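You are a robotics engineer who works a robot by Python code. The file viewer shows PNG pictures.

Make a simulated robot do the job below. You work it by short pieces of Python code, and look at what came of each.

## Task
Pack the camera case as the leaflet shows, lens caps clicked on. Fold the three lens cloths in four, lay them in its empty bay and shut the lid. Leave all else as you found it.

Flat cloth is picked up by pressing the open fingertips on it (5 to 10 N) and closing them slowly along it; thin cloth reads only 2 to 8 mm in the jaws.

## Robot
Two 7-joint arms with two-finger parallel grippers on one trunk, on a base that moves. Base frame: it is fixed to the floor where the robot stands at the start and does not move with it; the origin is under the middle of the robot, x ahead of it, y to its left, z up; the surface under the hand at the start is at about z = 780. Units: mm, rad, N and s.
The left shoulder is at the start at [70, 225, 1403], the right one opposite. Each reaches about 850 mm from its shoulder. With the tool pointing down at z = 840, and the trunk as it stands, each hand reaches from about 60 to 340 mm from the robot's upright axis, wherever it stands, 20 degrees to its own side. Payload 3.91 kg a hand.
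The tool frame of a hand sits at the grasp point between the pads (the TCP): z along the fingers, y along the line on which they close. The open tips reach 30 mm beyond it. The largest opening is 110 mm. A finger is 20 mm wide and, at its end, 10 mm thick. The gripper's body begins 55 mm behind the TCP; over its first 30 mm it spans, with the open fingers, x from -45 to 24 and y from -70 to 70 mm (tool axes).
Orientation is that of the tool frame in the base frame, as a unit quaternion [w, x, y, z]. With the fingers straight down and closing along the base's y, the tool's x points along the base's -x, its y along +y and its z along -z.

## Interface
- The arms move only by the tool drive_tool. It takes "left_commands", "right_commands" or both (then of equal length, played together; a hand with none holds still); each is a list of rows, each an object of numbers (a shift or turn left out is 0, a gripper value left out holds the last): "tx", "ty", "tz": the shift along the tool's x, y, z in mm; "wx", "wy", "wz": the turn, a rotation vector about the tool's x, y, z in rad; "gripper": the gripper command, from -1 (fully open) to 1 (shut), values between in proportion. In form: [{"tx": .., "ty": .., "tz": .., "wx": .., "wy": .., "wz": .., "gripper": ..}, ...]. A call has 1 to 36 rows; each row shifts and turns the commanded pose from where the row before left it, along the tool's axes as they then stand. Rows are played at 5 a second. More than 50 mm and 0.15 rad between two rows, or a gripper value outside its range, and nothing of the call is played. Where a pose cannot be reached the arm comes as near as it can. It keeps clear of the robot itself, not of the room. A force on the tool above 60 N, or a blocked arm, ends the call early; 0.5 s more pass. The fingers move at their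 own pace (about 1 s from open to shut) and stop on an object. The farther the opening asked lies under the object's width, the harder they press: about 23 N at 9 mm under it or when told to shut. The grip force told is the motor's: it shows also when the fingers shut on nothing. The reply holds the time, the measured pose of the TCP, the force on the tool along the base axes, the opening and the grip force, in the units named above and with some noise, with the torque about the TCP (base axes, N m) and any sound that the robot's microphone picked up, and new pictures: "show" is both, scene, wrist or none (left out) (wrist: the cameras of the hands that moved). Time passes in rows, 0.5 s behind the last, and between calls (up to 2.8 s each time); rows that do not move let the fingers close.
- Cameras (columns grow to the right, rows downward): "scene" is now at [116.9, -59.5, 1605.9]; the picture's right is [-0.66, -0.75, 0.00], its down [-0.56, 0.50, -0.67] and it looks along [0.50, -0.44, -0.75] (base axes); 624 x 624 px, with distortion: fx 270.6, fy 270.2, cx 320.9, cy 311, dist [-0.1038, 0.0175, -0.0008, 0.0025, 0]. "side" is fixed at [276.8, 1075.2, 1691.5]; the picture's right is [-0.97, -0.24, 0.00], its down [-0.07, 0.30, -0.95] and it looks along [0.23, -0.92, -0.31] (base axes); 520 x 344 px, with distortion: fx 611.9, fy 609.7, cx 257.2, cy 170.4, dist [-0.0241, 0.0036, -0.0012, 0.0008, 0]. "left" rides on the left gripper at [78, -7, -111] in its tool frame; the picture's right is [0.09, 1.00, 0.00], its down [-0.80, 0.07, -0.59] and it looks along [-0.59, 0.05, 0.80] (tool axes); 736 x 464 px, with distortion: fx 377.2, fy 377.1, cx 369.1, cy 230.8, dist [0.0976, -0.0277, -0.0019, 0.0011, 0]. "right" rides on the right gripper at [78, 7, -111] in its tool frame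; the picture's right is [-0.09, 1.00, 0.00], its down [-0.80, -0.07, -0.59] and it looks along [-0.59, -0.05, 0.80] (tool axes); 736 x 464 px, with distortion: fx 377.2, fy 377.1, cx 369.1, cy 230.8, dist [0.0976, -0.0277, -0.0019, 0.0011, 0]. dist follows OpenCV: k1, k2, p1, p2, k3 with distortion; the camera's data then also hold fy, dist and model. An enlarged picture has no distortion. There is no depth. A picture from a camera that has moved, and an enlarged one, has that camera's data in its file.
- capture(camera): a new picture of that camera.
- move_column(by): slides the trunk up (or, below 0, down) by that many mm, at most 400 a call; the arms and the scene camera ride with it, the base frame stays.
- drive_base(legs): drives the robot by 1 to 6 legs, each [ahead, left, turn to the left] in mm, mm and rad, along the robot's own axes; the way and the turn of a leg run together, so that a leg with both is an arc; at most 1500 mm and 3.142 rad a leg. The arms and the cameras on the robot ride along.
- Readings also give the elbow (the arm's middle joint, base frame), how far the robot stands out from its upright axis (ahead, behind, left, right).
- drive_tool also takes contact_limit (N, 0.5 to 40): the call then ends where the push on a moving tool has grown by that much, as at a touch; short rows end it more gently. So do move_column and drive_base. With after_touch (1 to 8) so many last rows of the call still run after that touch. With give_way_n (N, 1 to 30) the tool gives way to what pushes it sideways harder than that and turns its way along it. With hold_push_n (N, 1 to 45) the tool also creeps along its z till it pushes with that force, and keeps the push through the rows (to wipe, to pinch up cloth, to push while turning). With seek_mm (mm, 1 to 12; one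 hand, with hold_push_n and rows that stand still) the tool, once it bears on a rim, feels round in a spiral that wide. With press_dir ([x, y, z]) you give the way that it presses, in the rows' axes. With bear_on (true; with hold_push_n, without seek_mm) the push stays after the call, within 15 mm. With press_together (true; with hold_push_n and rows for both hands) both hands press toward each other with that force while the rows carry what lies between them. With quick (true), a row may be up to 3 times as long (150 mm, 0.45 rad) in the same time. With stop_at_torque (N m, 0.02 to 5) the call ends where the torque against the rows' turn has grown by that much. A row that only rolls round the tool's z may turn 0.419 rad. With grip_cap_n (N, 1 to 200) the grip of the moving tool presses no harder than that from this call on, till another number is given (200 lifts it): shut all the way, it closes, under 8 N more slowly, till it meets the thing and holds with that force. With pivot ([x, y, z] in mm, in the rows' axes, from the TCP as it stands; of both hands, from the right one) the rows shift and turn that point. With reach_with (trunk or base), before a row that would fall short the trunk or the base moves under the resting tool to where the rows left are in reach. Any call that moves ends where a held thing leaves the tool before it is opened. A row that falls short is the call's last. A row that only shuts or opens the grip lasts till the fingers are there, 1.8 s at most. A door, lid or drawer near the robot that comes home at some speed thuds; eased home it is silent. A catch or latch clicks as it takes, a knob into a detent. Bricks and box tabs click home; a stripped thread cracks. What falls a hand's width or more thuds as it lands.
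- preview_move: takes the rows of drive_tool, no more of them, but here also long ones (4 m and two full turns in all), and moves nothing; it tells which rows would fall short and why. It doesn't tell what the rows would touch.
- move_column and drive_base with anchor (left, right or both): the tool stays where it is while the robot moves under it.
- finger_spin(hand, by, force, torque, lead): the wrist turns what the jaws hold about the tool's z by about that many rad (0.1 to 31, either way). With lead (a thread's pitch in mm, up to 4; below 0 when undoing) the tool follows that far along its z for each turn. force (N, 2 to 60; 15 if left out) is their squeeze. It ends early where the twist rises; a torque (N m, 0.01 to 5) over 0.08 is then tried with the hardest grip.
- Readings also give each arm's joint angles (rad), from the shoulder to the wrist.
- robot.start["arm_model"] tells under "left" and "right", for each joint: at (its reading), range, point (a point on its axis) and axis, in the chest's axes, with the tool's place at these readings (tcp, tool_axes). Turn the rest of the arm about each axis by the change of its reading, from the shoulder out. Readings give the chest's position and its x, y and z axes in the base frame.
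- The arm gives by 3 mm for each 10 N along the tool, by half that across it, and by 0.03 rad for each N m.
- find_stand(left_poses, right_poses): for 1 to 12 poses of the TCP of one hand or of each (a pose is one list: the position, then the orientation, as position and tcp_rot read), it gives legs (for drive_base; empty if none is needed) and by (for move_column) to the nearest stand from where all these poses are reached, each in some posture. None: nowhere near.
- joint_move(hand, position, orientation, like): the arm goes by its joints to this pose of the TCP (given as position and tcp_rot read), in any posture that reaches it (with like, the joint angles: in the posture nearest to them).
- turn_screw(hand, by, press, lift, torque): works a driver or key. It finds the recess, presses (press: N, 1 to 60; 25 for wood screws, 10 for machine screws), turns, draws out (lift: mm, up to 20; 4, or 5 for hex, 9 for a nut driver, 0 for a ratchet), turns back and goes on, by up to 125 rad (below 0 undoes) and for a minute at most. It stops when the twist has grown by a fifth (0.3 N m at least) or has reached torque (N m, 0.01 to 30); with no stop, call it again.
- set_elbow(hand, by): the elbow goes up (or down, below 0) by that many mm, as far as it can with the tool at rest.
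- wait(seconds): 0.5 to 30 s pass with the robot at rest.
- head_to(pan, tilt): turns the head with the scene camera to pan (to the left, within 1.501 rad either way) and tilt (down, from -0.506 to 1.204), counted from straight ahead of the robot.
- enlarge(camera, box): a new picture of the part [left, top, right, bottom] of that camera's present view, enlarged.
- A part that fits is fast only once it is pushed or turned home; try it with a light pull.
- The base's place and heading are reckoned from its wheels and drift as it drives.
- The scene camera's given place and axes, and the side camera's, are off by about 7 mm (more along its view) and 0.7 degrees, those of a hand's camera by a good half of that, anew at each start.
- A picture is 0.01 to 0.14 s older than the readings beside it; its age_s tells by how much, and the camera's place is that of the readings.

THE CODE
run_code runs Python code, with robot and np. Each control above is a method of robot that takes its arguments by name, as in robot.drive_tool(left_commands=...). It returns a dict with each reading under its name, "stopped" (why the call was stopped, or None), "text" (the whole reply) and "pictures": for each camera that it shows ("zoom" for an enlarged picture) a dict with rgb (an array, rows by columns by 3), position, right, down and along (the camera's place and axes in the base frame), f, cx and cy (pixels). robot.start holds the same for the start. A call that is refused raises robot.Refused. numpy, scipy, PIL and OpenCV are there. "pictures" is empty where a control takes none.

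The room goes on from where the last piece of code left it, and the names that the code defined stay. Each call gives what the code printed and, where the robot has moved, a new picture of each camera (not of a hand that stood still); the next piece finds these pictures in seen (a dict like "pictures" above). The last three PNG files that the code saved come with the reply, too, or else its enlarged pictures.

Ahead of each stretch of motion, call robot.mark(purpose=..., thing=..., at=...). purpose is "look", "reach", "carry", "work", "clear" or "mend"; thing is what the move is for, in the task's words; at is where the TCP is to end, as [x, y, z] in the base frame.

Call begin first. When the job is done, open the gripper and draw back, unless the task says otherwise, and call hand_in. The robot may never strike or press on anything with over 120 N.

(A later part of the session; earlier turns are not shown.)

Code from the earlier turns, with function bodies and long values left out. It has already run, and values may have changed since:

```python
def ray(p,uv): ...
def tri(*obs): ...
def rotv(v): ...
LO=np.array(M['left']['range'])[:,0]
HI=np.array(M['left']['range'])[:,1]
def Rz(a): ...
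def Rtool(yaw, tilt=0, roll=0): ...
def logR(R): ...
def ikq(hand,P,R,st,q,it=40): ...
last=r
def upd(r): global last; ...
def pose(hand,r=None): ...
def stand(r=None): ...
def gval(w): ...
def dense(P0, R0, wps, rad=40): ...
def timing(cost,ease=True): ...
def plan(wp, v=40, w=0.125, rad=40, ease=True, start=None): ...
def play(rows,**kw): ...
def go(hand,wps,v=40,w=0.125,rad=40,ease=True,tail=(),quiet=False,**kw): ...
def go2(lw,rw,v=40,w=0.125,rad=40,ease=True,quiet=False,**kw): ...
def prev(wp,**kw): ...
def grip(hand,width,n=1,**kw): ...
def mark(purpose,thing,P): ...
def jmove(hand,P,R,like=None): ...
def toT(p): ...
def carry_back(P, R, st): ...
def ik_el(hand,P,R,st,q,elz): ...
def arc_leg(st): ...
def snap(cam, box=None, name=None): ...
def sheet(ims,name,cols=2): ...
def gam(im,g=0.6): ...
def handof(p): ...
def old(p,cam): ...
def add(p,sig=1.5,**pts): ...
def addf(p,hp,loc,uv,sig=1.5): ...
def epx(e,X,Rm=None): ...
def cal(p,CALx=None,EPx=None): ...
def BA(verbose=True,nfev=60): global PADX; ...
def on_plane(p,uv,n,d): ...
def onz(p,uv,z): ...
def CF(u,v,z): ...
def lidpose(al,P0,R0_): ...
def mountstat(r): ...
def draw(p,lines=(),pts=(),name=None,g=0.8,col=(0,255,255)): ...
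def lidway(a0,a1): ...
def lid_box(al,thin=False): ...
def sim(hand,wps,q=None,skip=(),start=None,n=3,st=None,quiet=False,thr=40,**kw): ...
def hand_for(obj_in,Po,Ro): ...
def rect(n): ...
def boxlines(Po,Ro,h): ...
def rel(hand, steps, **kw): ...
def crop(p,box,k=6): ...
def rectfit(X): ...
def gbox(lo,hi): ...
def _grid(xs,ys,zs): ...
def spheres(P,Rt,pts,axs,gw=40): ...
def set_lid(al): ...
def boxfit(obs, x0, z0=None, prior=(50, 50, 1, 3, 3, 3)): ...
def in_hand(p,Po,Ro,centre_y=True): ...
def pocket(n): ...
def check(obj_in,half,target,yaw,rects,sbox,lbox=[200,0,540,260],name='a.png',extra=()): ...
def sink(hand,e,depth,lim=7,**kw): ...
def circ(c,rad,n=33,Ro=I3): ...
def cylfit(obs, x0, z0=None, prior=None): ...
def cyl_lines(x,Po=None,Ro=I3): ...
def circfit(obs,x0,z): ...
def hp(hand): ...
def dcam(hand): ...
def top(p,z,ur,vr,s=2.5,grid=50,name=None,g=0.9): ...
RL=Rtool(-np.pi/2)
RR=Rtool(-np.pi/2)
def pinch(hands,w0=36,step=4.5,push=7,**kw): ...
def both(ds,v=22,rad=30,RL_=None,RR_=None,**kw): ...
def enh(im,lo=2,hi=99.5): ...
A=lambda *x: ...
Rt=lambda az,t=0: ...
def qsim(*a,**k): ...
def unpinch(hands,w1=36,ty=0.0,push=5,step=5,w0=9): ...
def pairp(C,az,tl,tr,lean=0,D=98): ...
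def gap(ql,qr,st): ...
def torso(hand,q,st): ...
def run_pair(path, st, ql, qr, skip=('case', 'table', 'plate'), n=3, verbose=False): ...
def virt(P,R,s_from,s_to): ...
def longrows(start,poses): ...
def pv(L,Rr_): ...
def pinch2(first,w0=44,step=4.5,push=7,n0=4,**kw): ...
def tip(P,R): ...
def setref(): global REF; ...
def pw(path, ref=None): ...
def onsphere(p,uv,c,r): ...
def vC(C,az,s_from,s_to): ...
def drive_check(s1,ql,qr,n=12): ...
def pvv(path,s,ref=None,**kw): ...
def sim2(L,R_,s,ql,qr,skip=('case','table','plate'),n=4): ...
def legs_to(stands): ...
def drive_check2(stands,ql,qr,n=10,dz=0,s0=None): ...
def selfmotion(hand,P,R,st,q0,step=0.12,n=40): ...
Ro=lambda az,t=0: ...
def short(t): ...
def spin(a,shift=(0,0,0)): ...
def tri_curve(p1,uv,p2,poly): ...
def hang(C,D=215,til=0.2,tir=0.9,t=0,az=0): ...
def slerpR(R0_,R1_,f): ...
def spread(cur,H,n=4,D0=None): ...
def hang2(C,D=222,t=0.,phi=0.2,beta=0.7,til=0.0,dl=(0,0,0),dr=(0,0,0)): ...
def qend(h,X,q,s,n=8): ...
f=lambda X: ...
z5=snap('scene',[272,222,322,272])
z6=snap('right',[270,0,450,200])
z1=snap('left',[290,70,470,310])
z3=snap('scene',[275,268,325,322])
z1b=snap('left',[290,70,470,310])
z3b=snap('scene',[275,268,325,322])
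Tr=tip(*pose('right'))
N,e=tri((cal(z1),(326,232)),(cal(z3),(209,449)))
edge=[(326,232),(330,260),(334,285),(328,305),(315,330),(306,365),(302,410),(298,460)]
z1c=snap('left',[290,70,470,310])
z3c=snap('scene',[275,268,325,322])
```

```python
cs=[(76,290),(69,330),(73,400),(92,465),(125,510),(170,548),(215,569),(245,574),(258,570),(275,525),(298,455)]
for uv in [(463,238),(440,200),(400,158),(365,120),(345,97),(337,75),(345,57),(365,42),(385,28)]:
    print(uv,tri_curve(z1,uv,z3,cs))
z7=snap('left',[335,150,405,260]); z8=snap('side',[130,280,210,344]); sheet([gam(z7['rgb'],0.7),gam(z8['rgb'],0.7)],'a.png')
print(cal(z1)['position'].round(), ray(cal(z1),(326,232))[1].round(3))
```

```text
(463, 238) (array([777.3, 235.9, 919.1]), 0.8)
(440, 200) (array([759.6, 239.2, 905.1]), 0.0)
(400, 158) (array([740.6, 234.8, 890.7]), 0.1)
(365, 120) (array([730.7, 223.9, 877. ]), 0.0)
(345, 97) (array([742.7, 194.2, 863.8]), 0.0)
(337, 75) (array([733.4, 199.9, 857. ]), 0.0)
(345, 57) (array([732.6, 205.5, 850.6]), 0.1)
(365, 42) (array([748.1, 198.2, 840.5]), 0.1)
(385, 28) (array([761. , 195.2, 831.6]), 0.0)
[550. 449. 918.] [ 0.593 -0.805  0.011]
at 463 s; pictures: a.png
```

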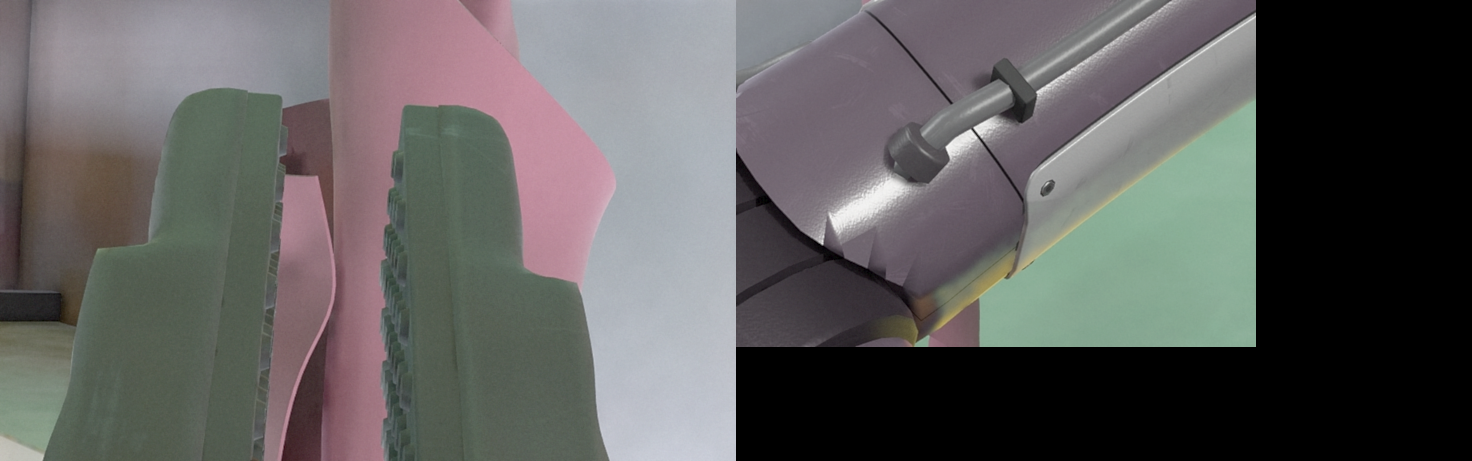

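```python
print(LO,HI)
st=stand(); ql=np.array(last['left_joint angles']); qr=np.array(last['right_joint angles'])
def hang3(C,D=222,t=0.,tr=None,tir=0.78,til=0.0,dl=(0,0,0),dr=(0,0,0),yr=0):
    C=np.array(C,float); tr=t if tr is None else tr
    Rl=rotv([0,-t,0])@rotv([-til,0,0])@RL; Rr=Rz(yr)@rotv([0,-tr,0])@rotv([tir,0,0])@RR
    return (C+A(0,D/2,0)+dl-30*Rl[:,2],Rl),(C-A(0,D/2,0)+dr-30*Rr[:,2],Rr)
RN=Rtool(-1.45,1.42); TN=A(728,192,927); PN=TN-30*RN[:,2]
vc=212
Pr,Rr=pose('right')
for tir,t1,t2,yr in [(0.9,0.25,-0.4,0),(0.9,0.5,-0.4,0),(0.7,0.25,-0.4,0),(0.9,0.25,-0.4,0.4),(1.0,0.,-0.4,0.)]:
    H0=hang3((695,vc,1050),D=215,t=0.25,tr=t1,tir=tir,til=0.3,yr=yr)
    print('rot',(logR(Rr.T@H0[1][1])).round(2))
    L,R_=spread(((PN,RN),(Pr,Rr)),H0)
    H=[hang3((686,vc,1014),t=0.25,tr=t1,tir=tir,yr=yr),hang3((630,vc,960),t=0.2,tr=t1*0.8,tir=tir,yr=yr),hang3((540,vc,890),t=0.1,tir=0.78,yr=yr),hang3((590,vc,889),t=0,tir=0.78,yr=yr/2),hang3((640,vc,860),t=-0.2,tir=0.7),hang3((670,vc,790),t=t2,tir=0.6)]
    L=[(PN,RN)]+L+[h[0] for h in H]; R_=[(Pr,Rr)]+R_+[h[1] for h in H]
    print(tir,t1,t2,yr,short(pv(L,R_)),sim2(L,R_,st,ql,qr,skip=('plate',)))
```

```text
[-1.15192 -0.40143 -2.56563  0.03491 -1.46608 -2.00713 -3.00197] [2.96706 2.56563 2.56563 2.51327 1.46608 2.00713 3.00197]
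rot [0.09 0.5  2.55]
0.9 0.25 -0.4 0 right : row 5, 6, 7, 8, 9, 10, 11 (row 5: joint 5, 7 at its end ; short by 33.0 mm and 0.663 rad {'jm': 0.0, 'err': 181, 'lelv': 441, 'lq4': 0.93, 'relv': -215, 'rlidL': 14, 'rq4': 0.81}
rot [-0.02  0.3   2.39]
0.9 0.5 -0.4 0 right : row 5, 6, 8, 9, 10, 11 (row 5: joint 5, 7 at its end ; short by 12.0 mm and 0.244 rad {'jm': 0.0, 'err': 181, 'lelv': 441, 'lq4': 0.93, 'relv': -215, 'rlidL': 14, 'rq4': 0.81}
rot [0.34 0.42 2.51]
0.7 0.25 -0.4 0 right : row 4, 5, 6, 7, 8, 9, 10, 11 (row 4: joint 5, 7 at its end ; short by 10.0 mm and 0.192 rad {'jm': 0.0, 'err': 181, 'lelv': 441, 'lq4': 0.93, 'relv': -217, 'rlidL': 14, 'rq4': 0.81}
rot [0.01 0.88 2.24]
0.9 0.25 -0.4 0.4 right : row 5, 6, 7, 8, 9, 10, 11 (row 5: joint 5, 7 at its end ; short by 19.0 mm and 0.332 rad {'jm': 0.0, 'err': 182, 'lelv': 441, 'lq4': 0.93, 'relv': -238, 'rlidL': 12, 'rq4': 0.79}
rot [0.07 0.75 2.72]
1.0 0.0 -0.4 0.0 right : row 4, 5, 6, 7, 8, 9, 10, 11 (row 4: joint 5, 7 at its end ; short by 12.0 mm and 0.209 rad {'jm': 0.0, 'err': 181, 'lelv': 441, 'lq4': 0.93, 'relv': -227, 'rlidL': 14, 'rq4': 0.81}
at 463 s; pictures: scene, side
```

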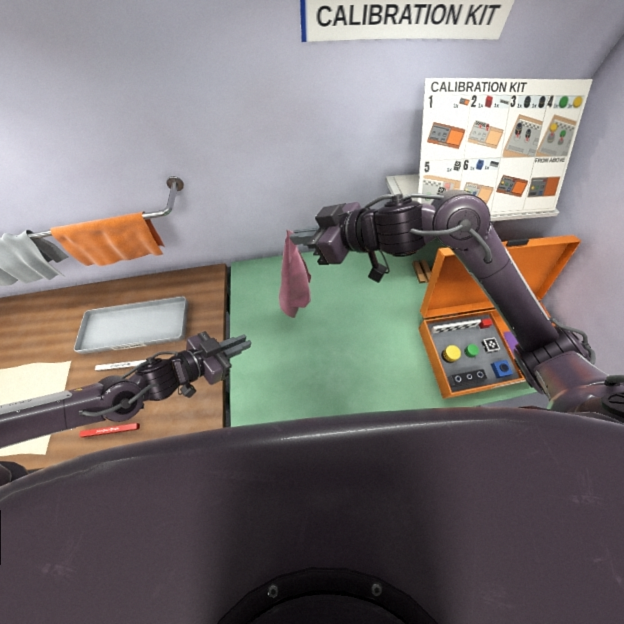

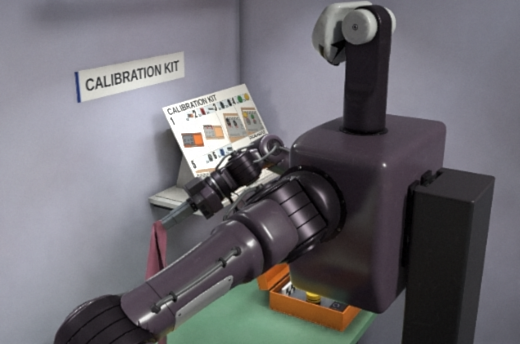

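```python
def rcl(t,bend=0.,a=np.pi/4):
    # right hand on a corner along its diagonal; top edge along +v; side edge hangs, swung ahead by t; bend: fingers tipped about tool x
    e1=A(0,1,0); e2=A(np.sin(t),0,-np.cos(t)); z=e1*np.cos(a)+e2*np.sin(a); x=e1*np.sin(a)-e2*np.cos(a); y=np.cross(z,x)
    return np.c_[x,y,z]@rotv([bend,0,0])
print(rcl(np.pi/2,0.9).round(2), rcl(np.pi/2,-0.9).round(2))
def hang4(C,D=222,t=0.,Rr=None,til=0.0,dl=(0,0,0),dr=(0,0,0)):
    C=np.array(C,float); Rl=rotv([0,-t,0])@rotv([-til,0,0])@RL
    return (C+A(0,D/2,0)+dl-30*Rl[:,2],Rl),(C-A(0,D/2,0)+dr-30*Rr[:,2],Rr)
for u0 in (620,660):
  for t1,t2,t3,b in [(0.9,0.8,0.7,0.),(0.75,0.6,0.5,0.),(0.9,0.9,0.9,0.3),(1.0,1.0,1.0,0.4)]:
    H0=hang4((u0+15,vc,1050),D=215,t=0.3,Rr=rcl(t1+0.05,0),til=0.3)
    L,R_=spread(((PN,RN),(Pr,Rr)),H0)
    H=[hang4((u0,vc,1014),t=0.2,Rr=rcl(t1,b*0.3)),hang4((u0+56,vc,960),t=0.1,Rr=rcl(t2,b*0.6)),hang4((u0+146,vc,890),t=0.0,Rr=rcl(t3,b)),hang4((u0+96,vc,889),t=0.15,Rr=rcl(1.0,0.45)),hang4((u0+46,vc,860),t=0.3,Rr=rcl(1.3,0.7)),hang4((u0+16,vc,790),t=0.45,Rr=rcl(1.57,0.95))]
    L=[(PN,RN)]+L+[h[0] for h in H]; R_=[(Pr,Rr)]+R_+[h[1] for h in H]
    print(u0,t1,t2,t3,b,short(pv(L,R_)),sim2(L,R_,st,ql,qr,skip=('plate',)))
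```

```text
[[-0.71  0.55  0.44]
 [ 0.71  0.55  0.44]
 [ 0.    0.62 -0.78]] [[-0.71 -0.55  0.44]
 [ 0.71 -0.55  0.44]
 [ 0.    0.62  0.78]]
620 0.9 0.8 0.7 0.0 every row is in reach {'jm': 0.14, 'err': 0, 'lelv': 508, 'lq4': 1.83, 'relv': -229, 'rq4': 1.75}
620 0.75 0.6 0.5 0.0 every row is in reach {'jm': 0.14, 'err': 0, 'lelv': 508, 'lq4': 1.83, 'relv': -229, 'rq4': 1.75}
620 0.9 0.9 0.9 0.3 every row is in reach {'jm': 0.14, 'err': 0, 'lelv': 508, 'lq4': 1.83, 'relv': -229, 'rq4': 1.75}
620 1.0 1.0 1.0 0.4 every row is in reach {'jm': 0.14, 'err': 0, 'lelv': 508, 'lq4': 1.83, 'relv': -229, 'rq4': 1.75}
660 0.9 0.8 0.7 0.0 every row is in reach {'jm': 0.21, 'err': 0, 'lelv': 476, 'lq4': 1.73, 'relv': -223, 'rq4': 1.64}
660 0.75 0.6 0.5 0.0 every row is in reach {'jm': 0.12, 'err': 0, 'lelv': 476, 'lq4': 1.73, 'relv': -222, 'rlidL': 24, 'rlidT': 26, 'rq4': 1.64}
660 0.9 0.9 0.9 0.3 every row is in reach {'jm': 0.21, 'err': 0, 'lelv': 476, 'lq4': 1.73, 'relv': -223, 'rq4': 1.64}
660 1.0 1.0 1.0 0.4 every row is in reach {'jm': 0.21, 'err': 0, 'lelv': 476, 'lq4': 1.73, 'relv': -223, 'rq4': 1.64}
at 463 s; pictures: scene, side
```

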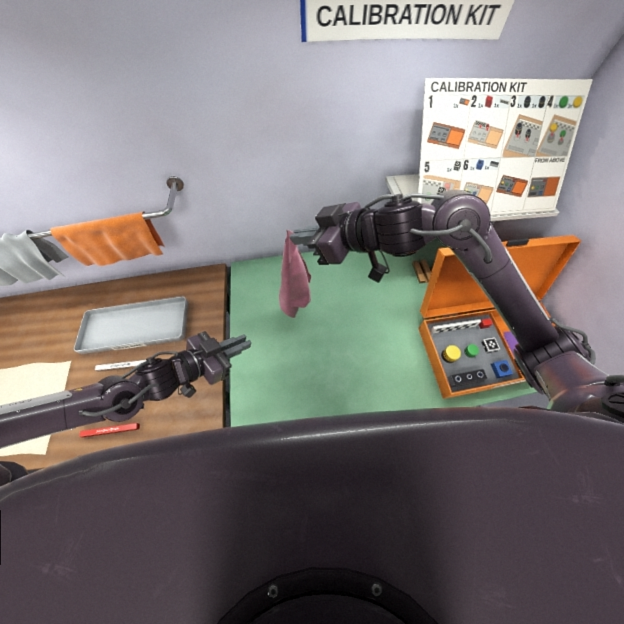

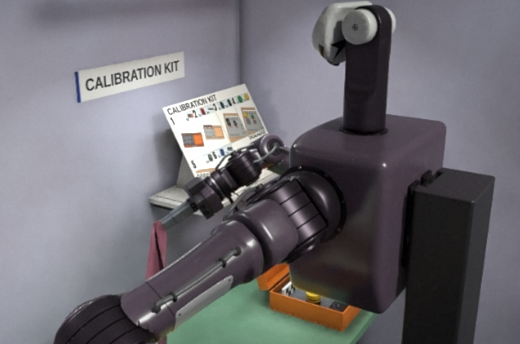

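```python
RN=Rtool(-1.48,1.42); zN=RN[:,2]; Pl,Rl=pose('left')
T1=A(700,262,934); T2=A(708,216,929); T3=A(721,214,929)
lw=[(T1-30*zN,RN,25),(T2-30*zN,RN),(T3-30*zN,RN)]
prev({'left':lw},v=[25,15,7],rad=8); print(sim2(lw,[],st,ql,qr,skip=('plate',)))
mark('reach','pink lens cloth',lw[-1][0])
r=go('left',lw,v=[25,15,6],rad=8)
z1=snap('left',[290,100,450,260]); z3=snap('scene',[270,275,320,325])
sheet([gam(z1['rgb'],0.7),gam(z3['rgb'],0.7)],'a.png')
```

```text
12 rows: every row is in reach
{'jm': 0.63, 'err': 0, 'lelv': 597, 'lq4': 1.31, 'rq4': 2.11}
t=465.9 stop=None
 left: P=[718.6 243.4 933.3] z=[ 0.087 -0.985 -0.149] y=[ 0.996  0.088 -0.002] F=[-7.1  4.2 -0.3] w=25.2 gf=0.0 q=[ 0.91  0.78 -1.78  1.33  0.19  0.84  0.93] el=[ 490.  600. 1203.]
 stand=[ 235.02  181.23   -0.02 1345.  ] left joints allow a turn about the tool's z of: [4.538, -3.142]
at 467 s; pictures: scene, left, side, a.png
```

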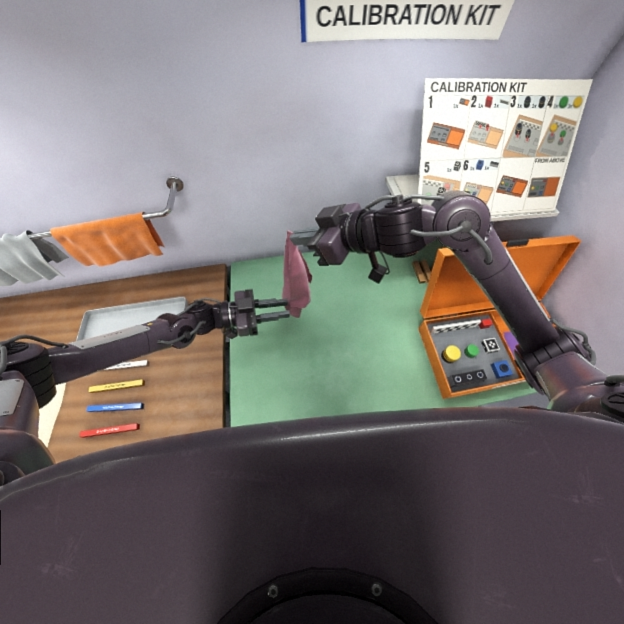

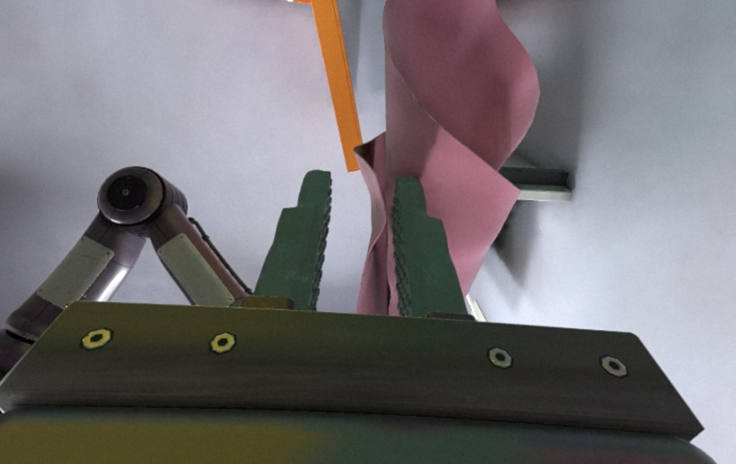

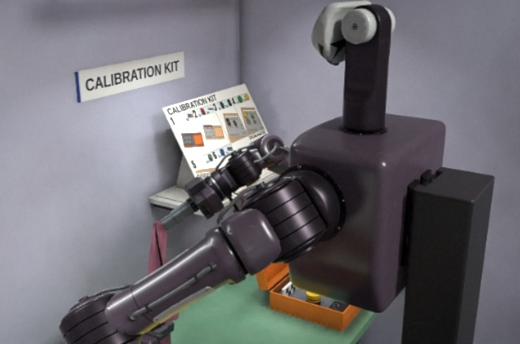

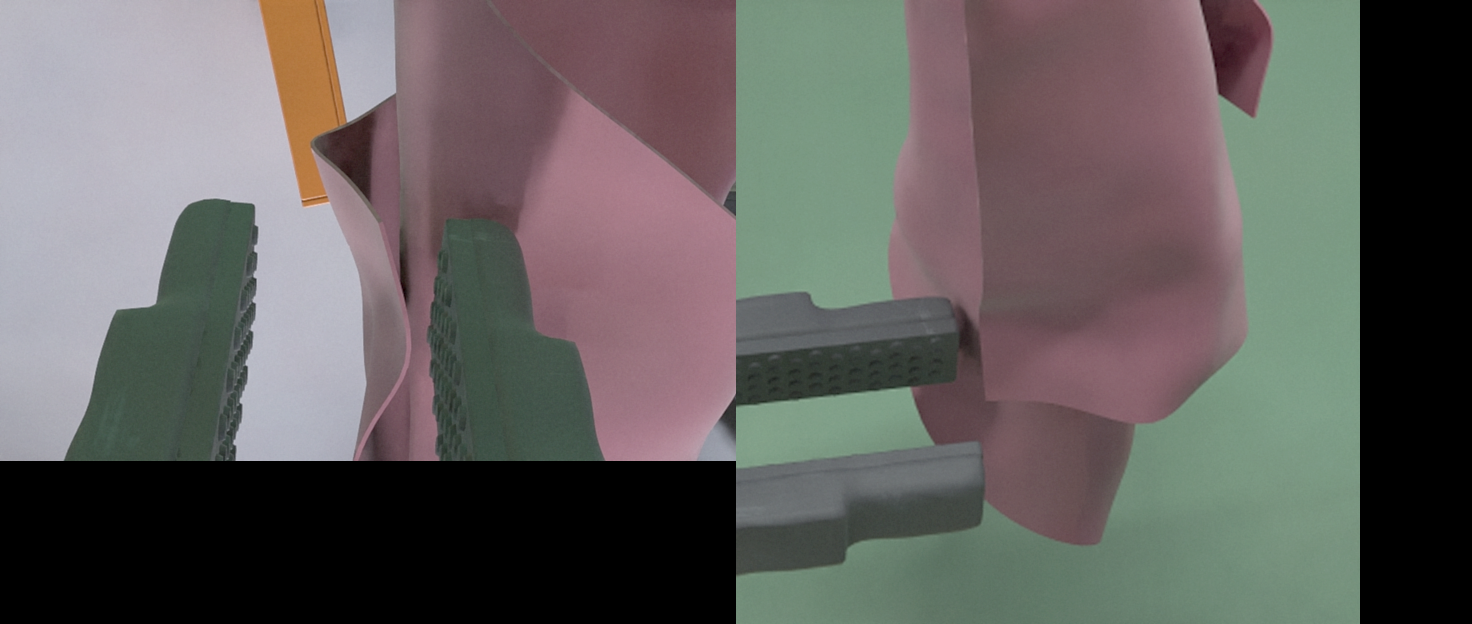

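```python
z1=snap('left',[290,100,450,260]); z3=snap('scene',[270,275,320,325])
Pl,Rl=pose('left'); Tl=tip(Pl,Rl); f=lambda X:(Rl.T@(X-Tl)).round(1)
sheet([gam(z1['rgb'],0.7),gam(z3['rgb'],0.7)],'a.png')
N,e=tri((cal(z1),(383,224)),(cal(z3),(251,401))); print(N,e,f(N))
e1=[(383,224),(395,275),(408,325),(408,355),(398,385),(375,420),(358,460)]
for uv in [(248,360),(245,320),(246,270),(240,200)]:
    X,e=tri_curve(z3,uv,z1,e1); print('E1',X,e,f(X))
e2=[(383,224),(365,198),(335,170),(313,148),(325,135),(355,120),(395,95)]
for uv in [(300,401),(350,408),(410,422)]:
    X,e=tri_curve(z3,uv,z1,e2); print('bottom',X,e,f(X))
print('finger tip corner',f(tri((cal(z1),(446,219)),(cal(z3),(221,381)))[0]))
```

```text
[726.9 209.5 923.2] [0.0, 0.0] [4.8 5.3 5.6]
E1 [730.4 208.7 933.8] 0.1 [-5.8  8.7  5.1]
E1 [733.  207.9 945.6] 0.0 [-17.6  11.2   4.4]
E1 [728.8 204.6 967.7] 1.8 [-39.9   6.7   4. ]
E1 [734.2 201.2 974.7] 8.0 [-47.4  11.8   6.8]
bottom [725.5 199.2 923.2] 0.0 [ 3.3  3.  15.7]
bottom [722.5 188.8 922.9] 0.0 [ 2.1 -0.9 25.7]
bottom [718.3 176.6 921.8] 0.3 [ 1.5 -6.2 37.5]
finger tip corner [ 9.  13.6  0.7]
at 468 s; pictures: a.png
```

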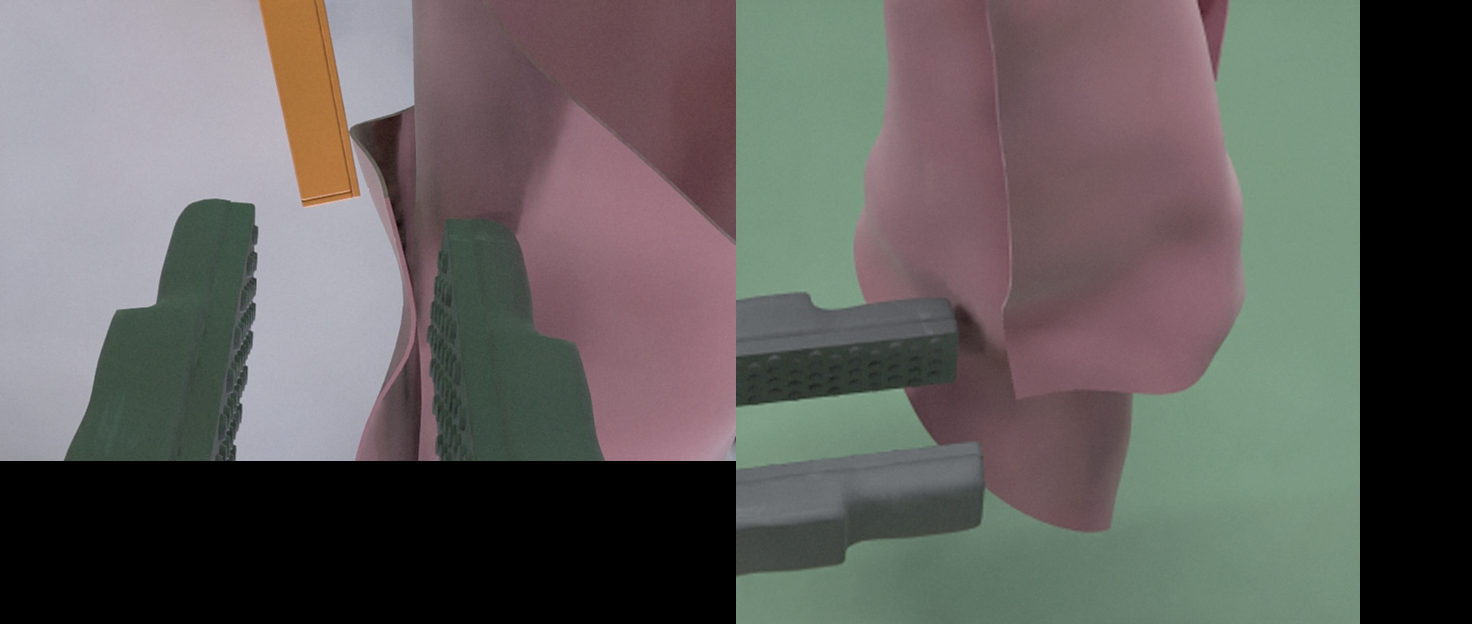

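```python
Pl,Rl=pose('left')
mark('reach','pink lens cloth',Pl+A(15,-3,-1))
r=go('left',[(Pl+A(15,-3,-1),Rl)],v=3,tail=[{}]*3)
z1=snap('left',[290,100,450,260]); z3=snap('scene',[270,270,320,320])
sheet([gam(z1['rgb'],0.7),gam(z3['rgb'],0.7)],'a.png')
```

```text
t=470.3 stop=None
 left: P=[733.4 240.5 931.8] z=[ 0.086 -0.985 -0.149] y=[ 0.996  0.088 -0.004] F=[-7.4  4.5 -1.4] w=25.2 gf=0.0 q=[ 0.91  0.74 -1.77  1.26  0.18  0.87  0.94] el=[ 496.  591. 1199.]
 stand=[ 235.02  181.23   -0.02 1345.  ] left joints allow a turn about the tool's z of: [4.538, -3.142]
at 470 s; pictures: scene, left, side, a.png
```

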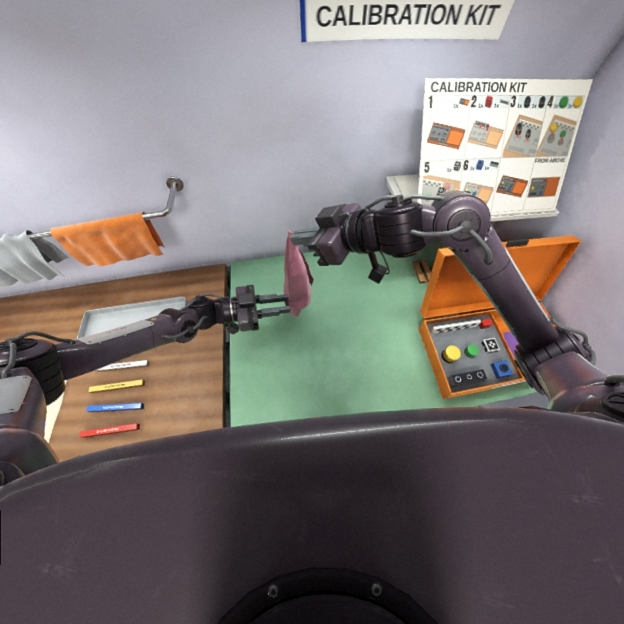

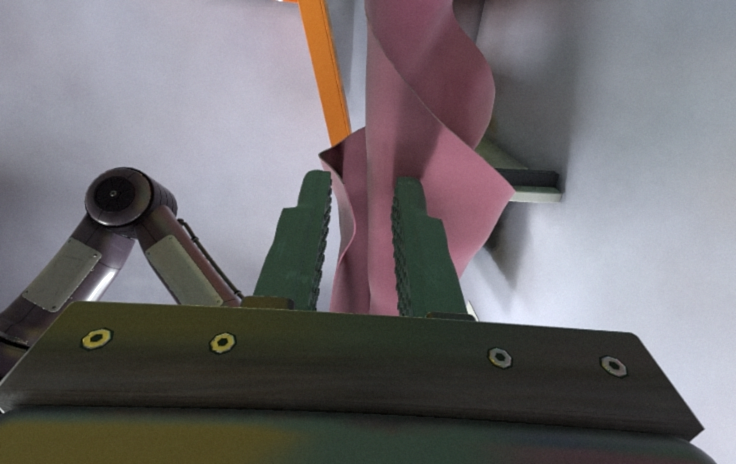

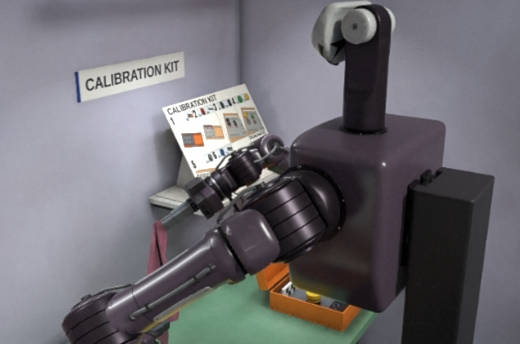

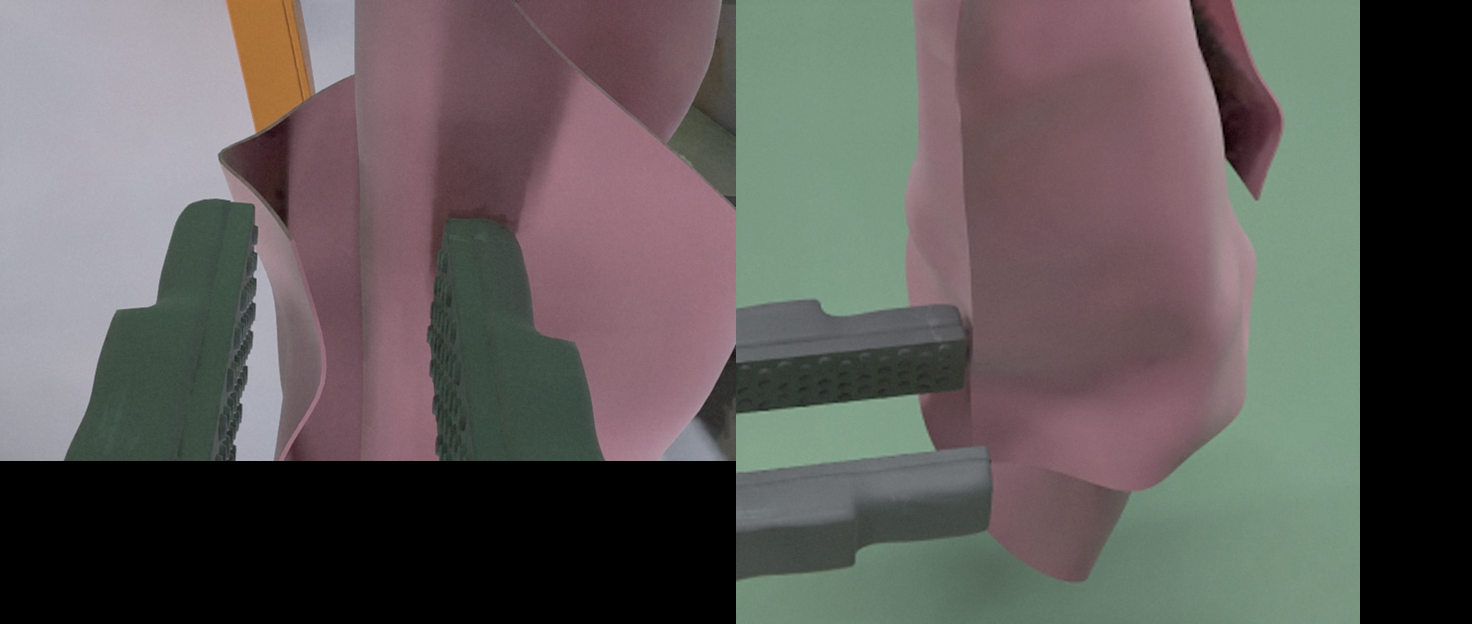

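```python
r=upd(robot.wait(seconds=1.5))
z1=snap('left',[290,100,450,260]); z3=snap('scene',[270,270,320,320])
sheet([gam(z1['rgb'],0.7),gam(z3['rgb'],0.7)],'a.png')
```

```text
at 472 s; pictures: scene, side, a.png
```

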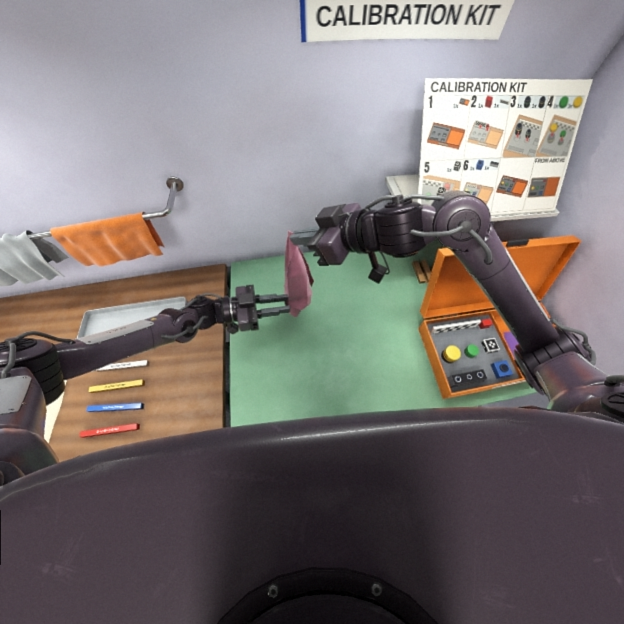

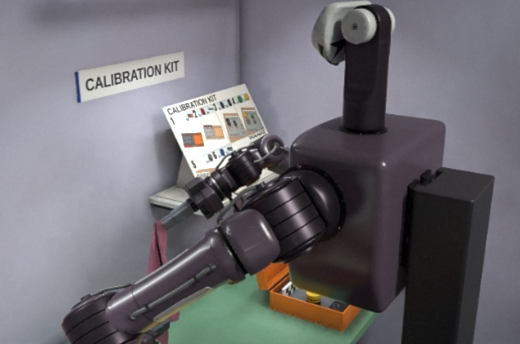

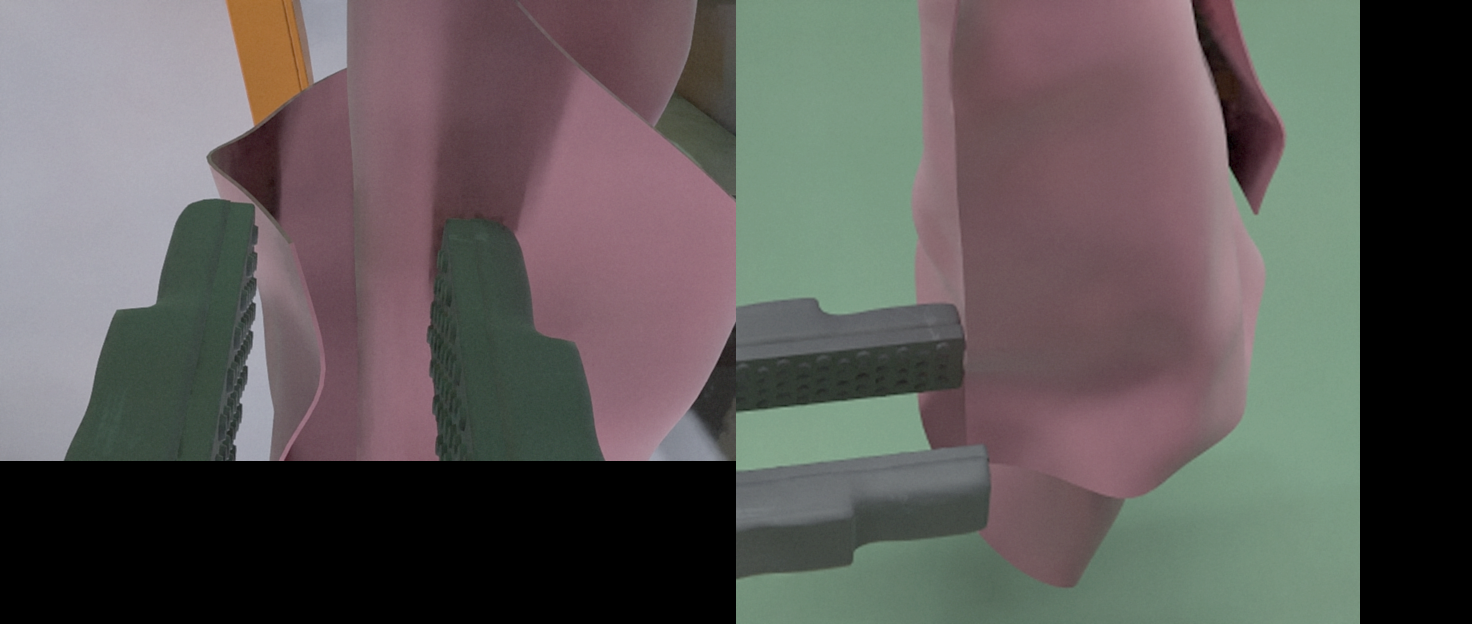

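```python
Pl,Rl=pose('left'); zN=RN[:,2]
Ts=[A(731,215,905),A(705,210,904),A(705,192,904),A(727,192,904)]
lw=[(t-30*zN,RN) for t in Ts]
print(sim2(lw,[],stand(),np.array(last['left_joint angles']),qr,skip=('plate',)))
mark('reach','pink lens cloth',lw[-1][0])
r=go('left',lw,v=[8,7,7,4],rad=8,tail=[{}]*4)
z1=snap('left',[290,140,450,300]); z3=snap('scene',[270,275,320,325])
sheet([gam(z1['rgb'],0.7),gam(z3['rgb'],0.7)],'a.png')
```

```text
{'jm': 0.78, 'err': 0, 'lelv': 571, 'lq4': 1.18, 'rq4': 2.11}
t=475.7 stop=None
 left: P=[724.9 221.4 908.2] z=[ 0.089 -0.985 -0.148] y=[0.996 0.09  0.003] F=[-7.9  4.3  0.4] w=25.2 gf=0.1 q=[ 0.87  0.67 -1.79  1.2   0.23  0.85  0.94] el=[ 500.  574. 1183.]
 stand=[ 235.02  181.23   -0.02 1345.  ] left joints allow a turn about the tool's z of: [4.538, -3.316]
at 476 s; pictures: scene, left, side, a.png
```

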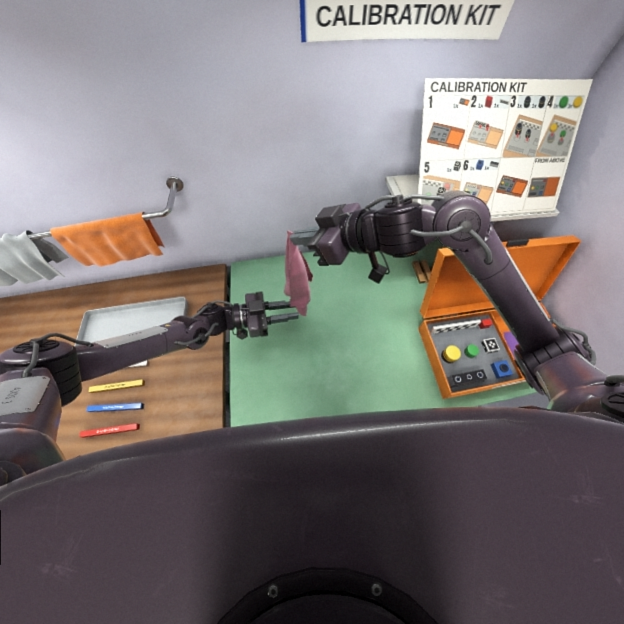

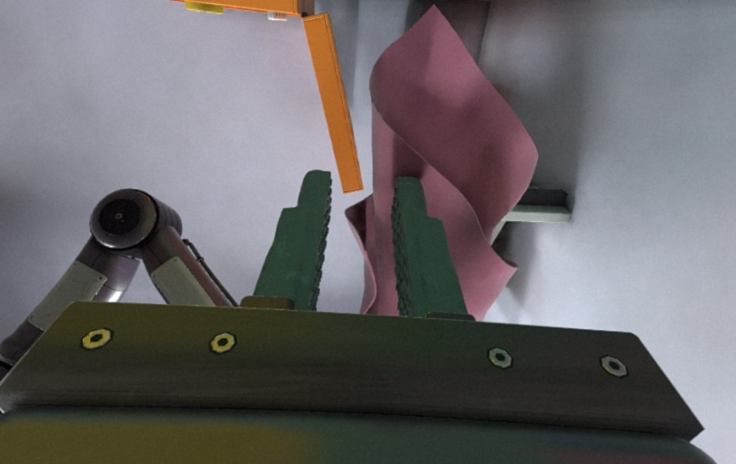

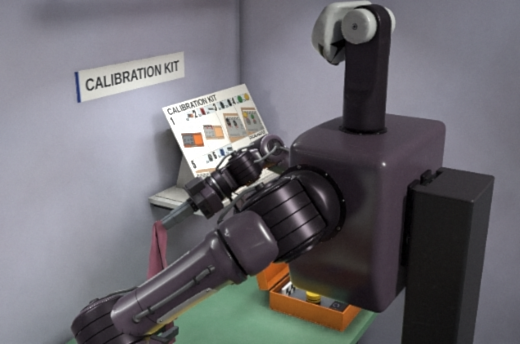

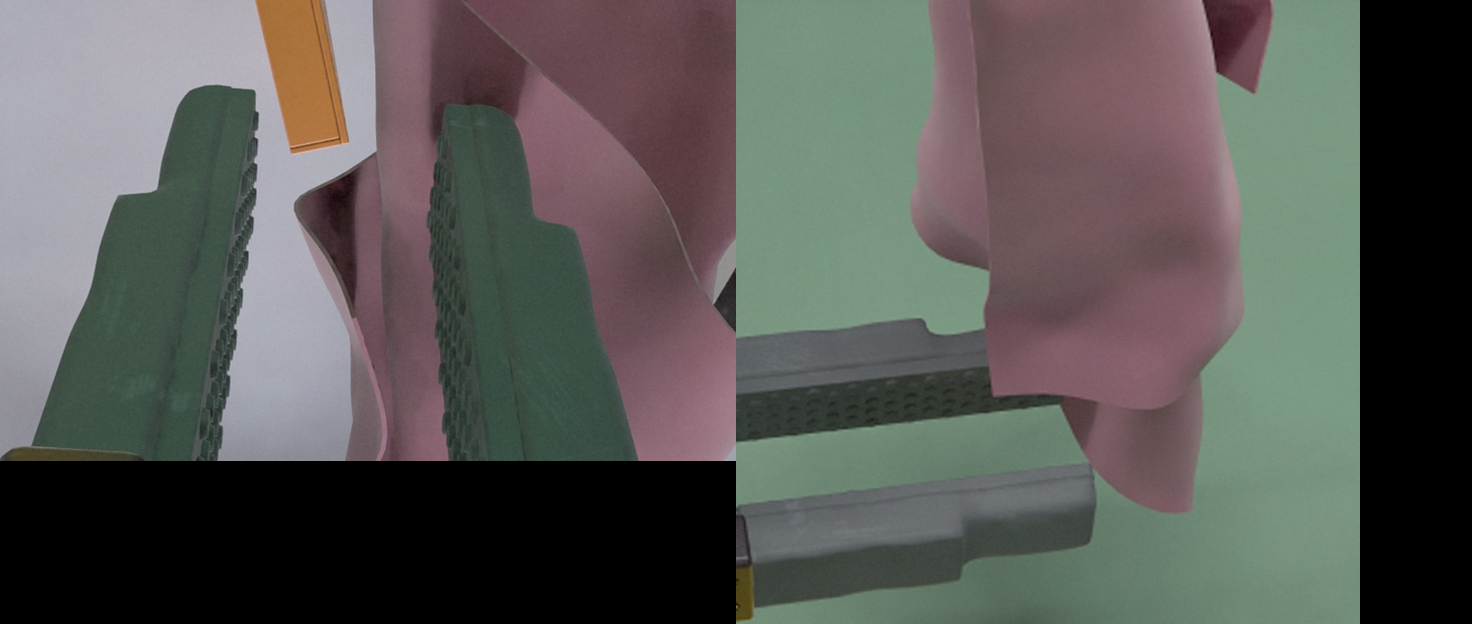

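```python
z1=snap('left',[290,140,450,300]); z3=snap('scene',[270,275,320,325])
Pl,Rl=pose('left'); Tl=tip(Pl,Rl); f=lambda X:(Rl.T@(X-Tl)).round(1)
sheet([gam(z1['rgb'],0.7),gam(z3['rgb'],0.7)],'a.png')
N,e=tri((cal(z1),(355,318)),(cal(z3),(258,396))); print(N,e,f(N))
e2=[(355,318),(340,275),(315,235),(296,208),(305,192),(340,175),(376,152)]
for uv in [(310,396),(360,402),(410,409)]:
    X,e=tri_curve(z3,uv,z1,e2); print('bottom',X,e,f(X))
```

```text
[729.  207.9 921.5] [0.1, 0.1] [-15.2   2.9 -18.3]
bottom [727.8 197.  920.8] 0.0 [-16.1   0.7  -7.6]
bottom [725.2 186.6 920.4] 0.1 [-17.2  -2.8   2.5]
bottom [724.5 176.2 916.2] 0.0 [-14.6  -4.4  13.3]
at 476 s; pictures: a.png
```

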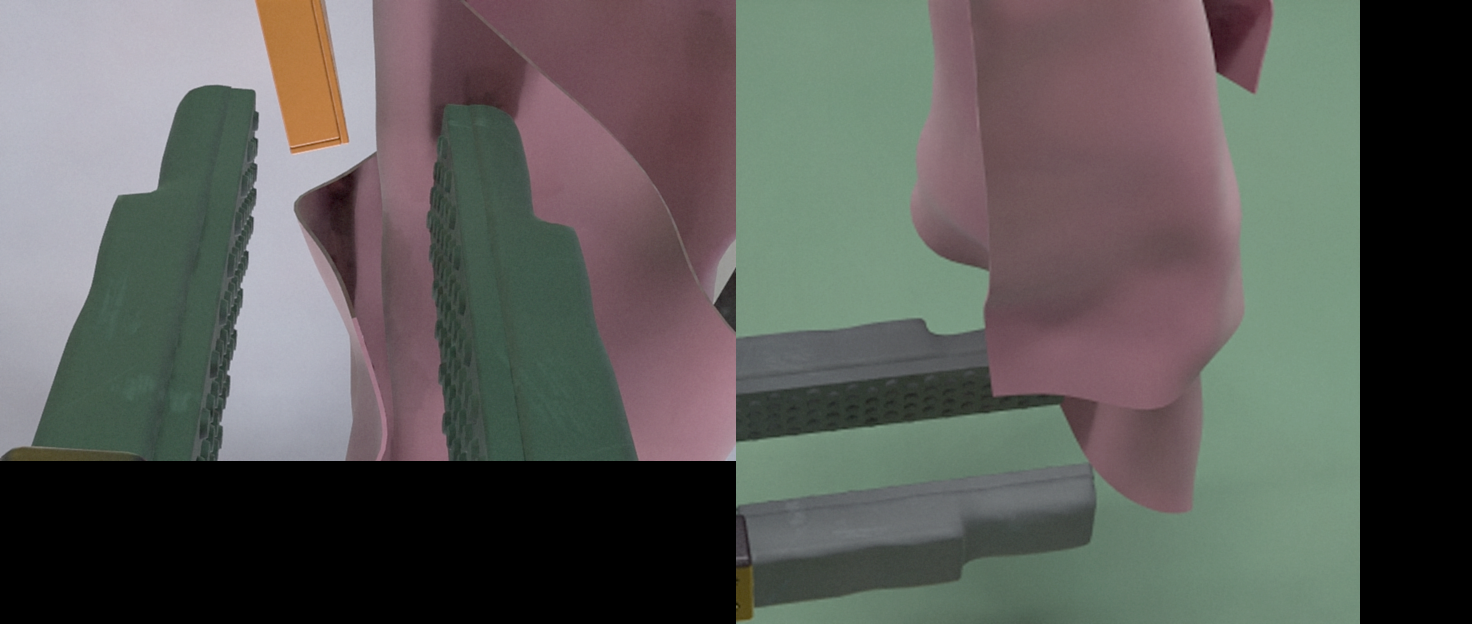

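```python
Pn=Pl+Rl@A(-21,0.5,-2.5)
mark('reach','pink lens cloth',Pn)
r=go('left',[(Pn,Rl)],v=6,tail=[{}]*2)
z1=snap('left',[290,110,450,270]); z3=snap('scene',[270,275,320,325])
sheet([gam(z1['rgb'],0.7),gam(z3['rgb'],0.7)],'a.png')
```

```text
t=477.4 stop=None
 left: P=[725.4 220.7 929.4] z=[ 0.089 -0.985 -0.15 ] y=[0.996 0.09  0.005] F=[-6.8  2.8 -0.8] w=25.2 gf=0.1 q=[ 0.91  0.72 -1.79  1.29  0.2   0.82  0.94] el=[ 500.  585. 1196.]
 stand=[ 235.02  181.23   -0.02 1345.  ] left joints allow a turn about the tool's z of: [4.538, -3.142]
at 478 s; pictures: scene, left, side, a.png
```

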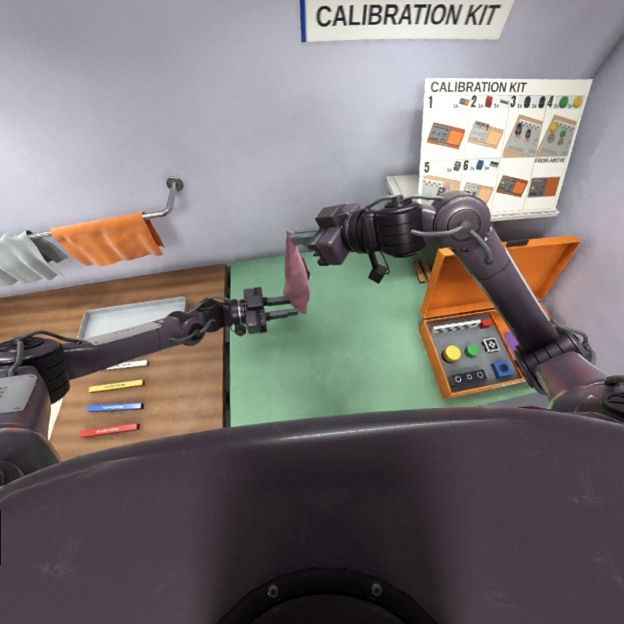

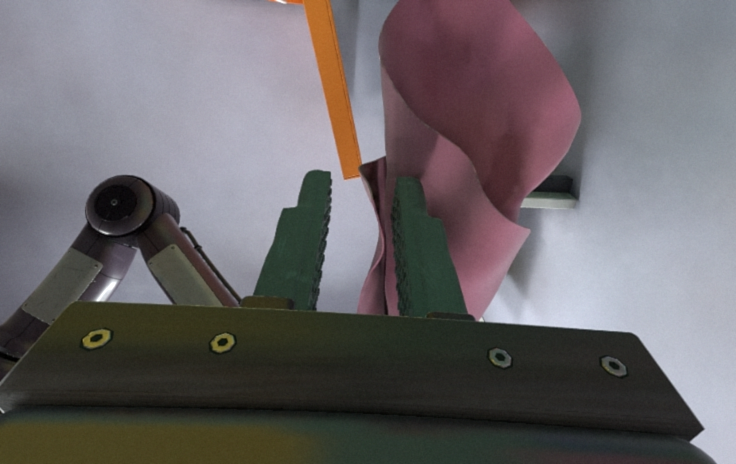

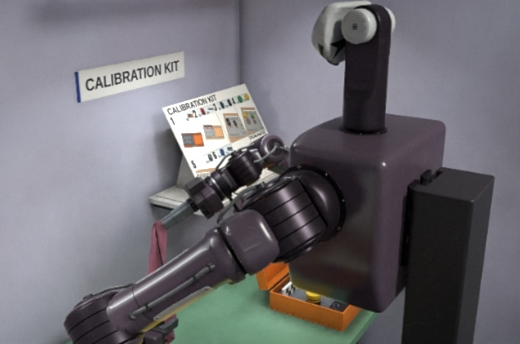

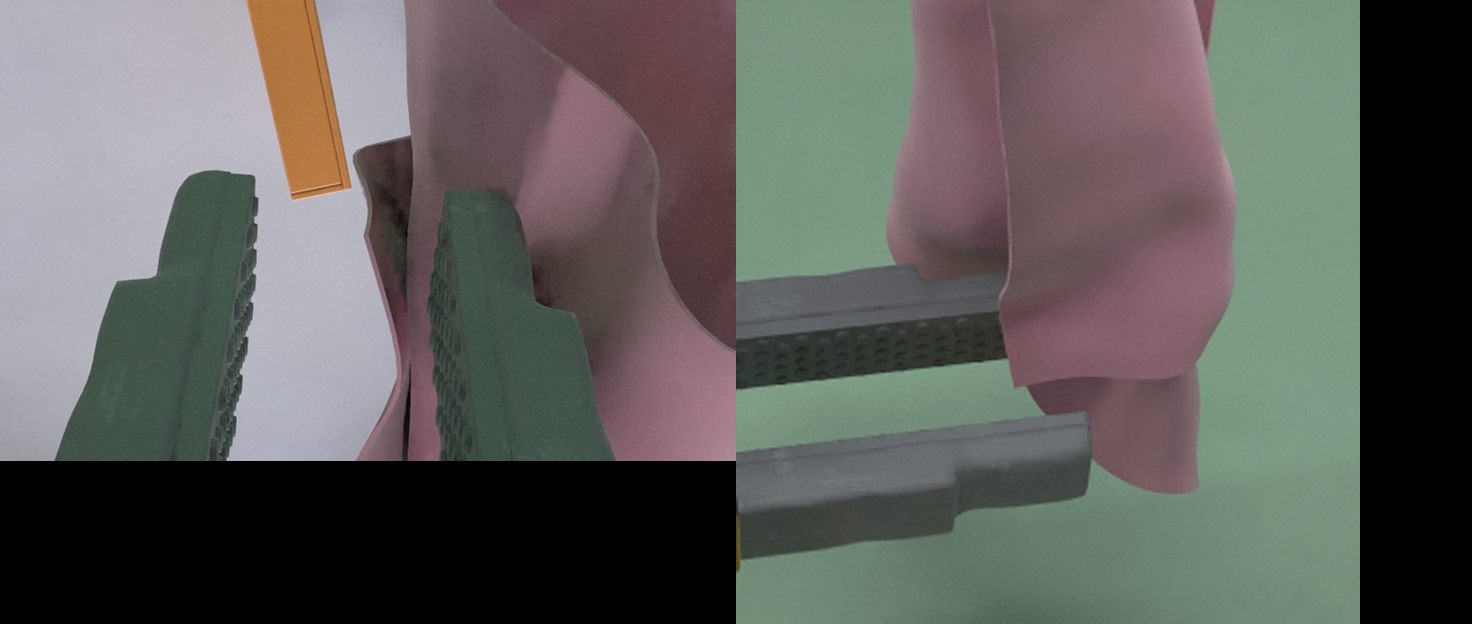

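```python
z1=snap('left',[290,110,450,270]); z3=snap('scene',[270,275,320,325])
Pl,Rl=pose('left'); Tl=tip(Pl,Rl); f=lambda X:(Rl.T@(X-Tl)).round(1)
sheet([gam(z1['rgb'],0.7),gam(z3['rgb'],0.7)],'a.png')
N,e=tri((cal(z1),(366,235)),(cal(z3),(279,387))); print(N,e,f(N))
```

```text
[730.3 203.  919.7] [1.2, 1.2] [  6.9   3.3 -10.7]
at 478 s; pictures: a.png
```

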